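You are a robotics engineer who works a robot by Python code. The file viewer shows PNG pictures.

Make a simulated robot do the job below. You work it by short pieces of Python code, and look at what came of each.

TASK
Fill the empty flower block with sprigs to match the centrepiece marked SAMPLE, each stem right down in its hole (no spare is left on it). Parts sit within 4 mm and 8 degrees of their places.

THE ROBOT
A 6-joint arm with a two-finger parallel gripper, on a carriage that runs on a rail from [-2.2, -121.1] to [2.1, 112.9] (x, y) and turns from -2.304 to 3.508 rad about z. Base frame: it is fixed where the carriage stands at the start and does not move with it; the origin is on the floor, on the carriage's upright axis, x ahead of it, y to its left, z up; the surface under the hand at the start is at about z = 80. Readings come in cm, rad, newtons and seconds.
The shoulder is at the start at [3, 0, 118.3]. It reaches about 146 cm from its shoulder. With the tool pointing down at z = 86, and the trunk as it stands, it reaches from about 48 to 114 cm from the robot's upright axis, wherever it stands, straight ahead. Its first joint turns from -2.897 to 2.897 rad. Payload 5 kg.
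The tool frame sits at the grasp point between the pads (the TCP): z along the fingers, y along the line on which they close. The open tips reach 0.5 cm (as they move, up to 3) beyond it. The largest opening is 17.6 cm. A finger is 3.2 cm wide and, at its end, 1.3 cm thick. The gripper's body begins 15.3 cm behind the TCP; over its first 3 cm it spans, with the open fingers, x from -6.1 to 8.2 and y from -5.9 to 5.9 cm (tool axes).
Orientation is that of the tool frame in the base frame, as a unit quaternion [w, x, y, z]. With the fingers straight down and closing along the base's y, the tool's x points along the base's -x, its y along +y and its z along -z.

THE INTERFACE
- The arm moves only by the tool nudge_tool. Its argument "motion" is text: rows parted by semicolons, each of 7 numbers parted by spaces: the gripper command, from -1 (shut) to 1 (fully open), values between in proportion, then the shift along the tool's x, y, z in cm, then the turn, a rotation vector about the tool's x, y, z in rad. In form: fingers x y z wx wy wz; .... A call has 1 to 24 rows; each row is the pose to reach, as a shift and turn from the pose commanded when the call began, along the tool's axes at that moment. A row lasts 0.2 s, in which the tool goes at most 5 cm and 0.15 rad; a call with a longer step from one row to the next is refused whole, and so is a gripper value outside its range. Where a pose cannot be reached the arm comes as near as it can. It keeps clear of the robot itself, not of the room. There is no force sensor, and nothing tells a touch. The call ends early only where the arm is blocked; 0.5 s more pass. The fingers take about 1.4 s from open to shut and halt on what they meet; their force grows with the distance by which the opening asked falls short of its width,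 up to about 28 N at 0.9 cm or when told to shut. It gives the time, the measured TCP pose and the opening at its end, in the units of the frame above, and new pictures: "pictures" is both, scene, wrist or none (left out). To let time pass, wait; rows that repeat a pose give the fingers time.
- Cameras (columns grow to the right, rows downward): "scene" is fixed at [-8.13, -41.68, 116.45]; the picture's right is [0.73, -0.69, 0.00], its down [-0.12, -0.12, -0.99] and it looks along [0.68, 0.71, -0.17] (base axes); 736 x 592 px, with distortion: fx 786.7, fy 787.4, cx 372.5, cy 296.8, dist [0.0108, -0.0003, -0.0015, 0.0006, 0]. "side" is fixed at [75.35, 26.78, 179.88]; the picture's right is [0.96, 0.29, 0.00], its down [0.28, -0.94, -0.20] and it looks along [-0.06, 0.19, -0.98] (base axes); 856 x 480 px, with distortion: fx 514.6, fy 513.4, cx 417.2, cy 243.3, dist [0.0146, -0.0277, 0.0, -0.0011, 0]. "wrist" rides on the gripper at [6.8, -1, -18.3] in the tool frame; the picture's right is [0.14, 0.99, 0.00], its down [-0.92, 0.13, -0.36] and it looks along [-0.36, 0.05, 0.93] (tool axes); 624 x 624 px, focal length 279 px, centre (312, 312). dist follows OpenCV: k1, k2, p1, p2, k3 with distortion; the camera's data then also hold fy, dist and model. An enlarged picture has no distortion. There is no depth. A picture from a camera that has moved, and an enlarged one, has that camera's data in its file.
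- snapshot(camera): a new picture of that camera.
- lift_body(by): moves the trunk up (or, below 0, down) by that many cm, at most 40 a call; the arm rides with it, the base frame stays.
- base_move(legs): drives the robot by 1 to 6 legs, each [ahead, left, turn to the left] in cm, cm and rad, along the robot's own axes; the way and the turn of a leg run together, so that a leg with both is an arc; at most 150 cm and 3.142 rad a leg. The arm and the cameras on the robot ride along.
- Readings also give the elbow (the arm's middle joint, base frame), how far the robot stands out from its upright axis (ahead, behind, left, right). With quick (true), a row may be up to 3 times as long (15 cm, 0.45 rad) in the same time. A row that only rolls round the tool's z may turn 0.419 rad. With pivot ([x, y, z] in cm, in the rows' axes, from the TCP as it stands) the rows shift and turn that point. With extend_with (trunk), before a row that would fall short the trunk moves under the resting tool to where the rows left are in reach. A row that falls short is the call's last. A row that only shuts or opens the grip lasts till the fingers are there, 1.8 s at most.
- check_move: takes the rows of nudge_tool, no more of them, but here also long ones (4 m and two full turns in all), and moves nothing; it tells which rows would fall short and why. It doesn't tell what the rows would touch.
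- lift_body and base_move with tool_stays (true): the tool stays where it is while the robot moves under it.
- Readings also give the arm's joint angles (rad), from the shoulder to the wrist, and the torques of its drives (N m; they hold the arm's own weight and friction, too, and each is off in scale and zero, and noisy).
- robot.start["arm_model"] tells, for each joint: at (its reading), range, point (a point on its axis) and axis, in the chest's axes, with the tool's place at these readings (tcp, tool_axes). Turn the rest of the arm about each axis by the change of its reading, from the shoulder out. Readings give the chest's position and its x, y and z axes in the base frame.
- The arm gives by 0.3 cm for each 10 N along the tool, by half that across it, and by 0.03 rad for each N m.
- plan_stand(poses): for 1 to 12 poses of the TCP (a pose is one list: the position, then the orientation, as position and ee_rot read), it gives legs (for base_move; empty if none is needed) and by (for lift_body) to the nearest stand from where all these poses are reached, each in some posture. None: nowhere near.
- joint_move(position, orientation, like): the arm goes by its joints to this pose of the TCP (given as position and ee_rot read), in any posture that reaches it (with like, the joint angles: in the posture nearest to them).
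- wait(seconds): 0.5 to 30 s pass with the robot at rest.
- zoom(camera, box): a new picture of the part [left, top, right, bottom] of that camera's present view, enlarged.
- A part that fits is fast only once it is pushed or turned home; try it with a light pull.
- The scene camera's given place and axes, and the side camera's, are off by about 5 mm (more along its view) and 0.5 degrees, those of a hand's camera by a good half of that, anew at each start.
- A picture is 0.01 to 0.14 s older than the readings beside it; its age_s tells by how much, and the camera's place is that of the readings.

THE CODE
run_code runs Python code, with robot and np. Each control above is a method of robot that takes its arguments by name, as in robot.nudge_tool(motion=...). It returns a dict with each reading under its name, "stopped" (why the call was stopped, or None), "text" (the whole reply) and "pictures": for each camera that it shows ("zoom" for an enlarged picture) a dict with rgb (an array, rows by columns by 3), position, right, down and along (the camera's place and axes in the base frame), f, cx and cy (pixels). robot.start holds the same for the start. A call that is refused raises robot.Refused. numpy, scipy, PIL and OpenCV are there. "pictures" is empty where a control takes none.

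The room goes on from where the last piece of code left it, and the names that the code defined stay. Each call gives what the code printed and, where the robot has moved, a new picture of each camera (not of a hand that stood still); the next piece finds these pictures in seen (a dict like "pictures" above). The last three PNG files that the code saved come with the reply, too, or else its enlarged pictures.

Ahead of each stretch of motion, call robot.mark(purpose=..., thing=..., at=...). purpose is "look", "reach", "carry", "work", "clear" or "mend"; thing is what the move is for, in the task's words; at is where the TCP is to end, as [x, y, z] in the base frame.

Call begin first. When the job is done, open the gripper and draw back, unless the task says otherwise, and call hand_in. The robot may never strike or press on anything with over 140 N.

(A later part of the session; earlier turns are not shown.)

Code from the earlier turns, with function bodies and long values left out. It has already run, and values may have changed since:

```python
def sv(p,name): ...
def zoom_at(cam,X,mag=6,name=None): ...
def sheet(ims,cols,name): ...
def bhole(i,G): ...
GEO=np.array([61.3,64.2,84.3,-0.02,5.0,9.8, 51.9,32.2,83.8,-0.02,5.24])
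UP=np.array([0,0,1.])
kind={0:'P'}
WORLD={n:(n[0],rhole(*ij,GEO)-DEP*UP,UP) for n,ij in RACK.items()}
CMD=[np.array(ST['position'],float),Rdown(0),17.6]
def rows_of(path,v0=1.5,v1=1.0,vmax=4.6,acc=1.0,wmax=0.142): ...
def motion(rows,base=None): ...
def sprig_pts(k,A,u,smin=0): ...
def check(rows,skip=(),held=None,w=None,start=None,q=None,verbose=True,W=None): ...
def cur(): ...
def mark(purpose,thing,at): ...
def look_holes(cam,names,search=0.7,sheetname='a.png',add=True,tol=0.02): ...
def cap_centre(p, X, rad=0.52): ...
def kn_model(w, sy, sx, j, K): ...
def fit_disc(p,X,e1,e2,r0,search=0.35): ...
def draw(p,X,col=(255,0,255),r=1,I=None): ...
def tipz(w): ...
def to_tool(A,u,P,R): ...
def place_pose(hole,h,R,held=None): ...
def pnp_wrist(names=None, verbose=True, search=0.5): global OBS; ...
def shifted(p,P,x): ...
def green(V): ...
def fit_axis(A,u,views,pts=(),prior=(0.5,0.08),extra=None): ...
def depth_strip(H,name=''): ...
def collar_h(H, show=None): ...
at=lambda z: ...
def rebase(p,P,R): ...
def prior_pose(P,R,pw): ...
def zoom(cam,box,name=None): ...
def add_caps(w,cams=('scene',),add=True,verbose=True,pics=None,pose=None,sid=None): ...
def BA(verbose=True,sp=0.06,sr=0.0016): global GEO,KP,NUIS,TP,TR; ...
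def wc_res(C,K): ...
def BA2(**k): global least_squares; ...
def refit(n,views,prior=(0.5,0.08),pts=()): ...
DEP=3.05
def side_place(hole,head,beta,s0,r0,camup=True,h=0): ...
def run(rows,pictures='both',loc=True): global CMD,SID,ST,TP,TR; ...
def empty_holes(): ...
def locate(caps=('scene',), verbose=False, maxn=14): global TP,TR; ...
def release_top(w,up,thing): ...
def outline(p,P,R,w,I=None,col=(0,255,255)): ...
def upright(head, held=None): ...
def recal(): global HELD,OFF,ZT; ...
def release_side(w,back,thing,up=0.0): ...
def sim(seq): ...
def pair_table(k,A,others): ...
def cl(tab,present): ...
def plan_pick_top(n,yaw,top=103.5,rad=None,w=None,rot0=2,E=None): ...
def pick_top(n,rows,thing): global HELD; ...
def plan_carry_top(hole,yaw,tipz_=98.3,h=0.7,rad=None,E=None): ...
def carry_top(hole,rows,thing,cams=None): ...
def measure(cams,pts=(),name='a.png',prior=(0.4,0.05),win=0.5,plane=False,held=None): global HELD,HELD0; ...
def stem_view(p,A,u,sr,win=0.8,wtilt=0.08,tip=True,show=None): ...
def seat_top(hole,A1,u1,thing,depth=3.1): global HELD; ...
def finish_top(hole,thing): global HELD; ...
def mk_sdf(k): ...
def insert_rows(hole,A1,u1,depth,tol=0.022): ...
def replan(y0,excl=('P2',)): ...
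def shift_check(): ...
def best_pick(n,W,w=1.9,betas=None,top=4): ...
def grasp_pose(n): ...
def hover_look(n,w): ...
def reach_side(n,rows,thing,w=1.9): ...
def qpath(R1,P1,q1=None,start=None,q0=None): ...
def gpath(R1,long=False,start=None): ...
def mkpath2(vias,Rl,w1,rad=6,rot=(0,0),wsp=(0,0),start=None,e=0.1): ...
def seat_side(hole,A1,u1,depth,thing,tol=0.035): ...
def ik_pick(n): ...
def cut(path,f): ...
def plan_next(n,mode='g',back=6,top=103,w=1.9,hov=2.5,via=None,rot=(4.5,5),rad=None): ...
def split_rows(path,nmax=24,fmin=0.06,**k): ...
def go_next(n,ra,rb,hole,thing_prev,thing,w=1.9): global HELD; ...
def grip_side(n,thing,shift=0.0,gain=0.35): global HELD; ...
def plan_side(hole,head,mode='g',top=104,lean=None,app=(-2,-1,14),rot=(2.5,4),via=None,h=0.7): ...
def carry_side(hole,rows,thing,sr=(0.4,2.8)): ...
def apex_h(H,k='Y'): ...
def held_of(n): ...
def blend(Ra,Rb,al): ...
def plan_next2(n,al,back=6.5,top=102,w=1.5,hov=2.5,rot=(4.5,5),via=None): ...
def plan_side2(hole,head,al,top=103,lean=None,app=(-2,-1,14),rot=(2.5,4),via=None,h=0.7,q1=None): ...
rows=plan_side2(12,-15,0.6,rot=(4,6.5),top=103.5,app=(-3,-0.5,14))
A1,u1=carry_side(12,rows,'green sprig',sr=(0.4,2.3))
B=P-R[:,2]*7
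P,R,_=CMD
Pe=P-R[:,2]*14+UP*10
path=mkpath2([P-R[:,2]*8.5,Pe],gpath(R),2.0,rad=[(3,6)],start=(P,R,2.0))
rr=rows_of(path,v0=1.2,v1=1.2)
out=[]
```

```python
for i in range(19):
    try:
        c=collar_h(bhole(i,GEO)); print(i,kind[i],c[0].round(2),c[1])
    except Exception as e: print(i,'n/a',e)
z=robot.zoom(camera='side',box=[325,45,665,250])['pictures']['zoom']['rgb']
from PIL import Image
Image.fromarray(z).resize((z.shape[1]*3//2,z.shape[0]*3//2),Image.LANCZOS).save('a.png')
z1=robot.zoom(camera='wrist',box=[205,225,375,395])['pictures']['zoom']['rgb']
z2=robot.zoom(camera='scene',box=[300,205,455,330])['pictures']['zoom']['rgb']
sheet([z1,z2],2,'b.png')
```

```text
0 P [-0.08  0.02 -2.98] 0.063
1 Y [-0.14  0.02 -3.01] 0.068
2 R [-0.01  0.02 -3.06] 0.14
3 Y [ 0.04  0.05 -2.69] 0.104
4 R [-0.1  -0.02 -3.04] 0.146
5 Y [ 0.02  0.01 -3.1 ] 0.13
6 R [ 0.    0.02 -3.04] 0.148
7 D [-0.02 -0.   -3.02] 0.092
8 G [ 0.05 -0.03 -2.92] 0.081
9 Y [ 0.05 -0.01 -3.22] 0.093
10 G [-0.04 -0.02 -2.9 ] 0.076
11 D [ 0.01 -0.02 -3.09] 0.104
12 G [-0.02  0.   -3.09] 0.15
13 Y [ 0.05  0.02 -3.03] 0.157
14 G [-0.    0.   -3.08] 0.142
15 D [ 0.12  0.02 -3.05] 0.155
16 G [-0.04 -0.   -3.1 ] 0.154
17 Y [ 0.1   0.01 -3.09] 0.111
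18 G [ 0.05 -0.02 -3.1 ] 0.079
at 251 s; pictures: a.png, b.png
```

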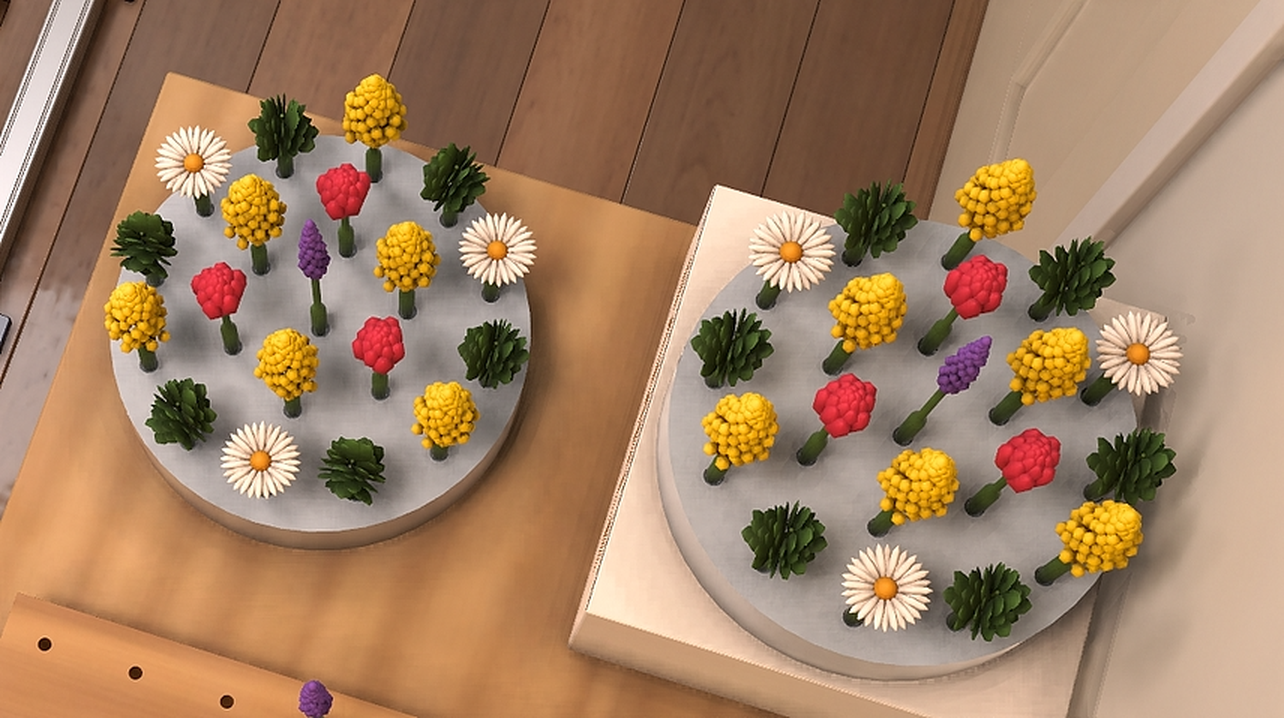

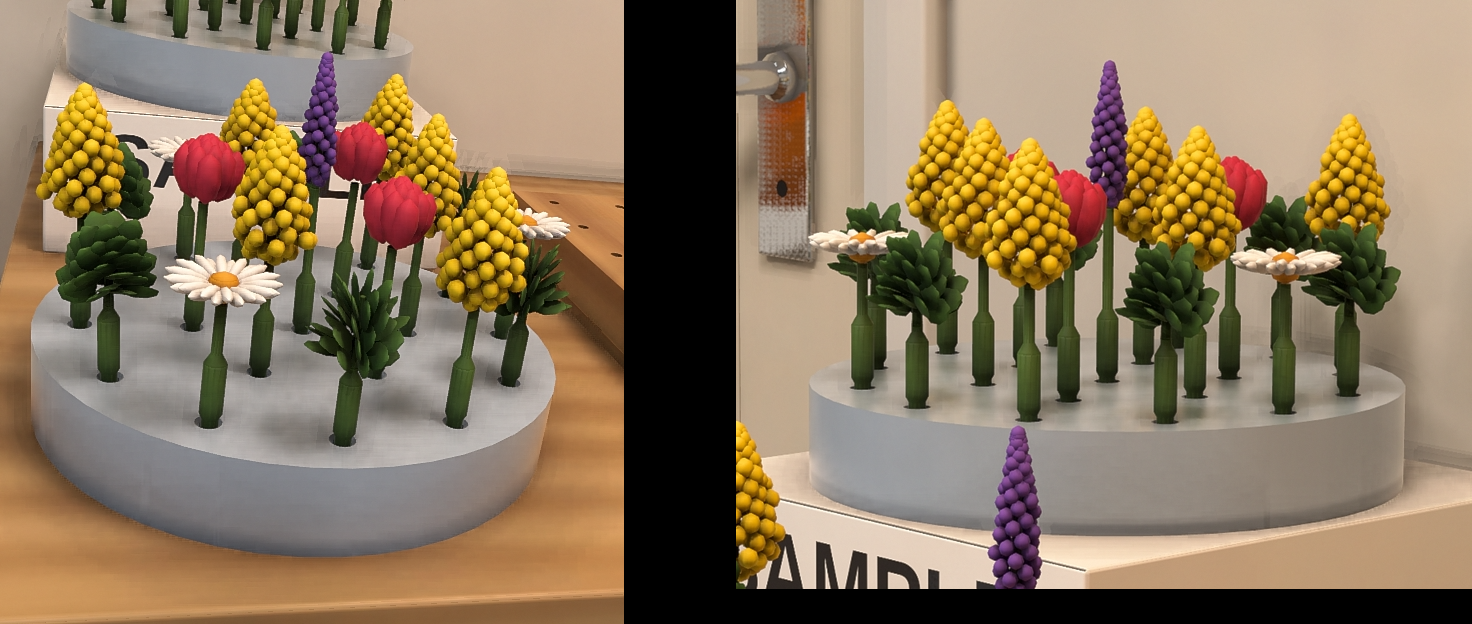

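```python
locate(('scene','side'))
ims=[]
for i in (3,10,12,13,11,2,0):
    H=bhole(i,GEO); p=zoom_at('wrist',H+1.5*UP,6)
    I=draw(p,np.array([H+UP*s for s in (0,0.3,2.65)]),r=1); h,w=I.shape[:2]
    ims.append(np.array(Image.fromarray(I[h//2-70:h//2+70,w//2-35:w//2+35]).resize((210,420),Image.LANCZOS)))
sheet(ims,7,'a.png')
for i in (3,13,10,12):
    try: print(i,collar_h(bhole(i,GEO),'wrist'))
    except Exception as e: print(i,e)
print(shift_check())
```

```text
locate 13 holes 0 caps; shift [ 0.04 -0.02  0.02] [-0.     0.001 -0.001] rms 0.2 | true-cmd [-0.14 -0.34 -0.09] [ 0.002  0.001 -0.002]
3 (array([ 0.04 ,  0.048, -2.692]), np.float64(0.104))
13 (array([ 0.047,  0.016, -3.031]), np.float64(0.157))
10 (array([-0.042, -0.024, -2.9  ]), np.float64(0.077))
12 (array([-0.024,  0.003, -3.09 ]), np.float64(0.15))
side R 20 [-0.001 -0.001]
scene R 20 [-0.003  0.002]
None
at 251 s; pictures: a.png
```

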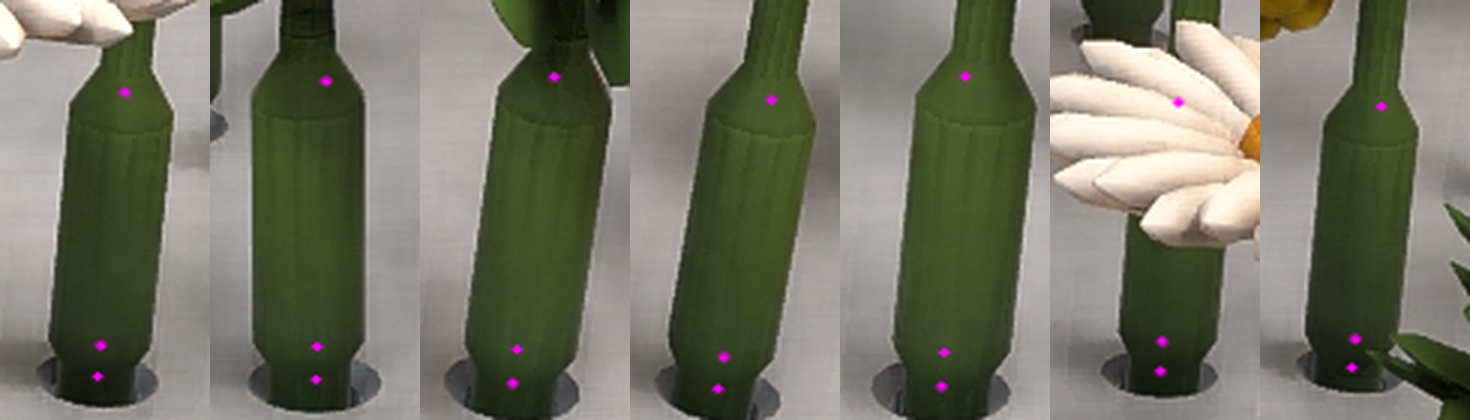

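Request:
hand_in()

```text
Handed in.
```

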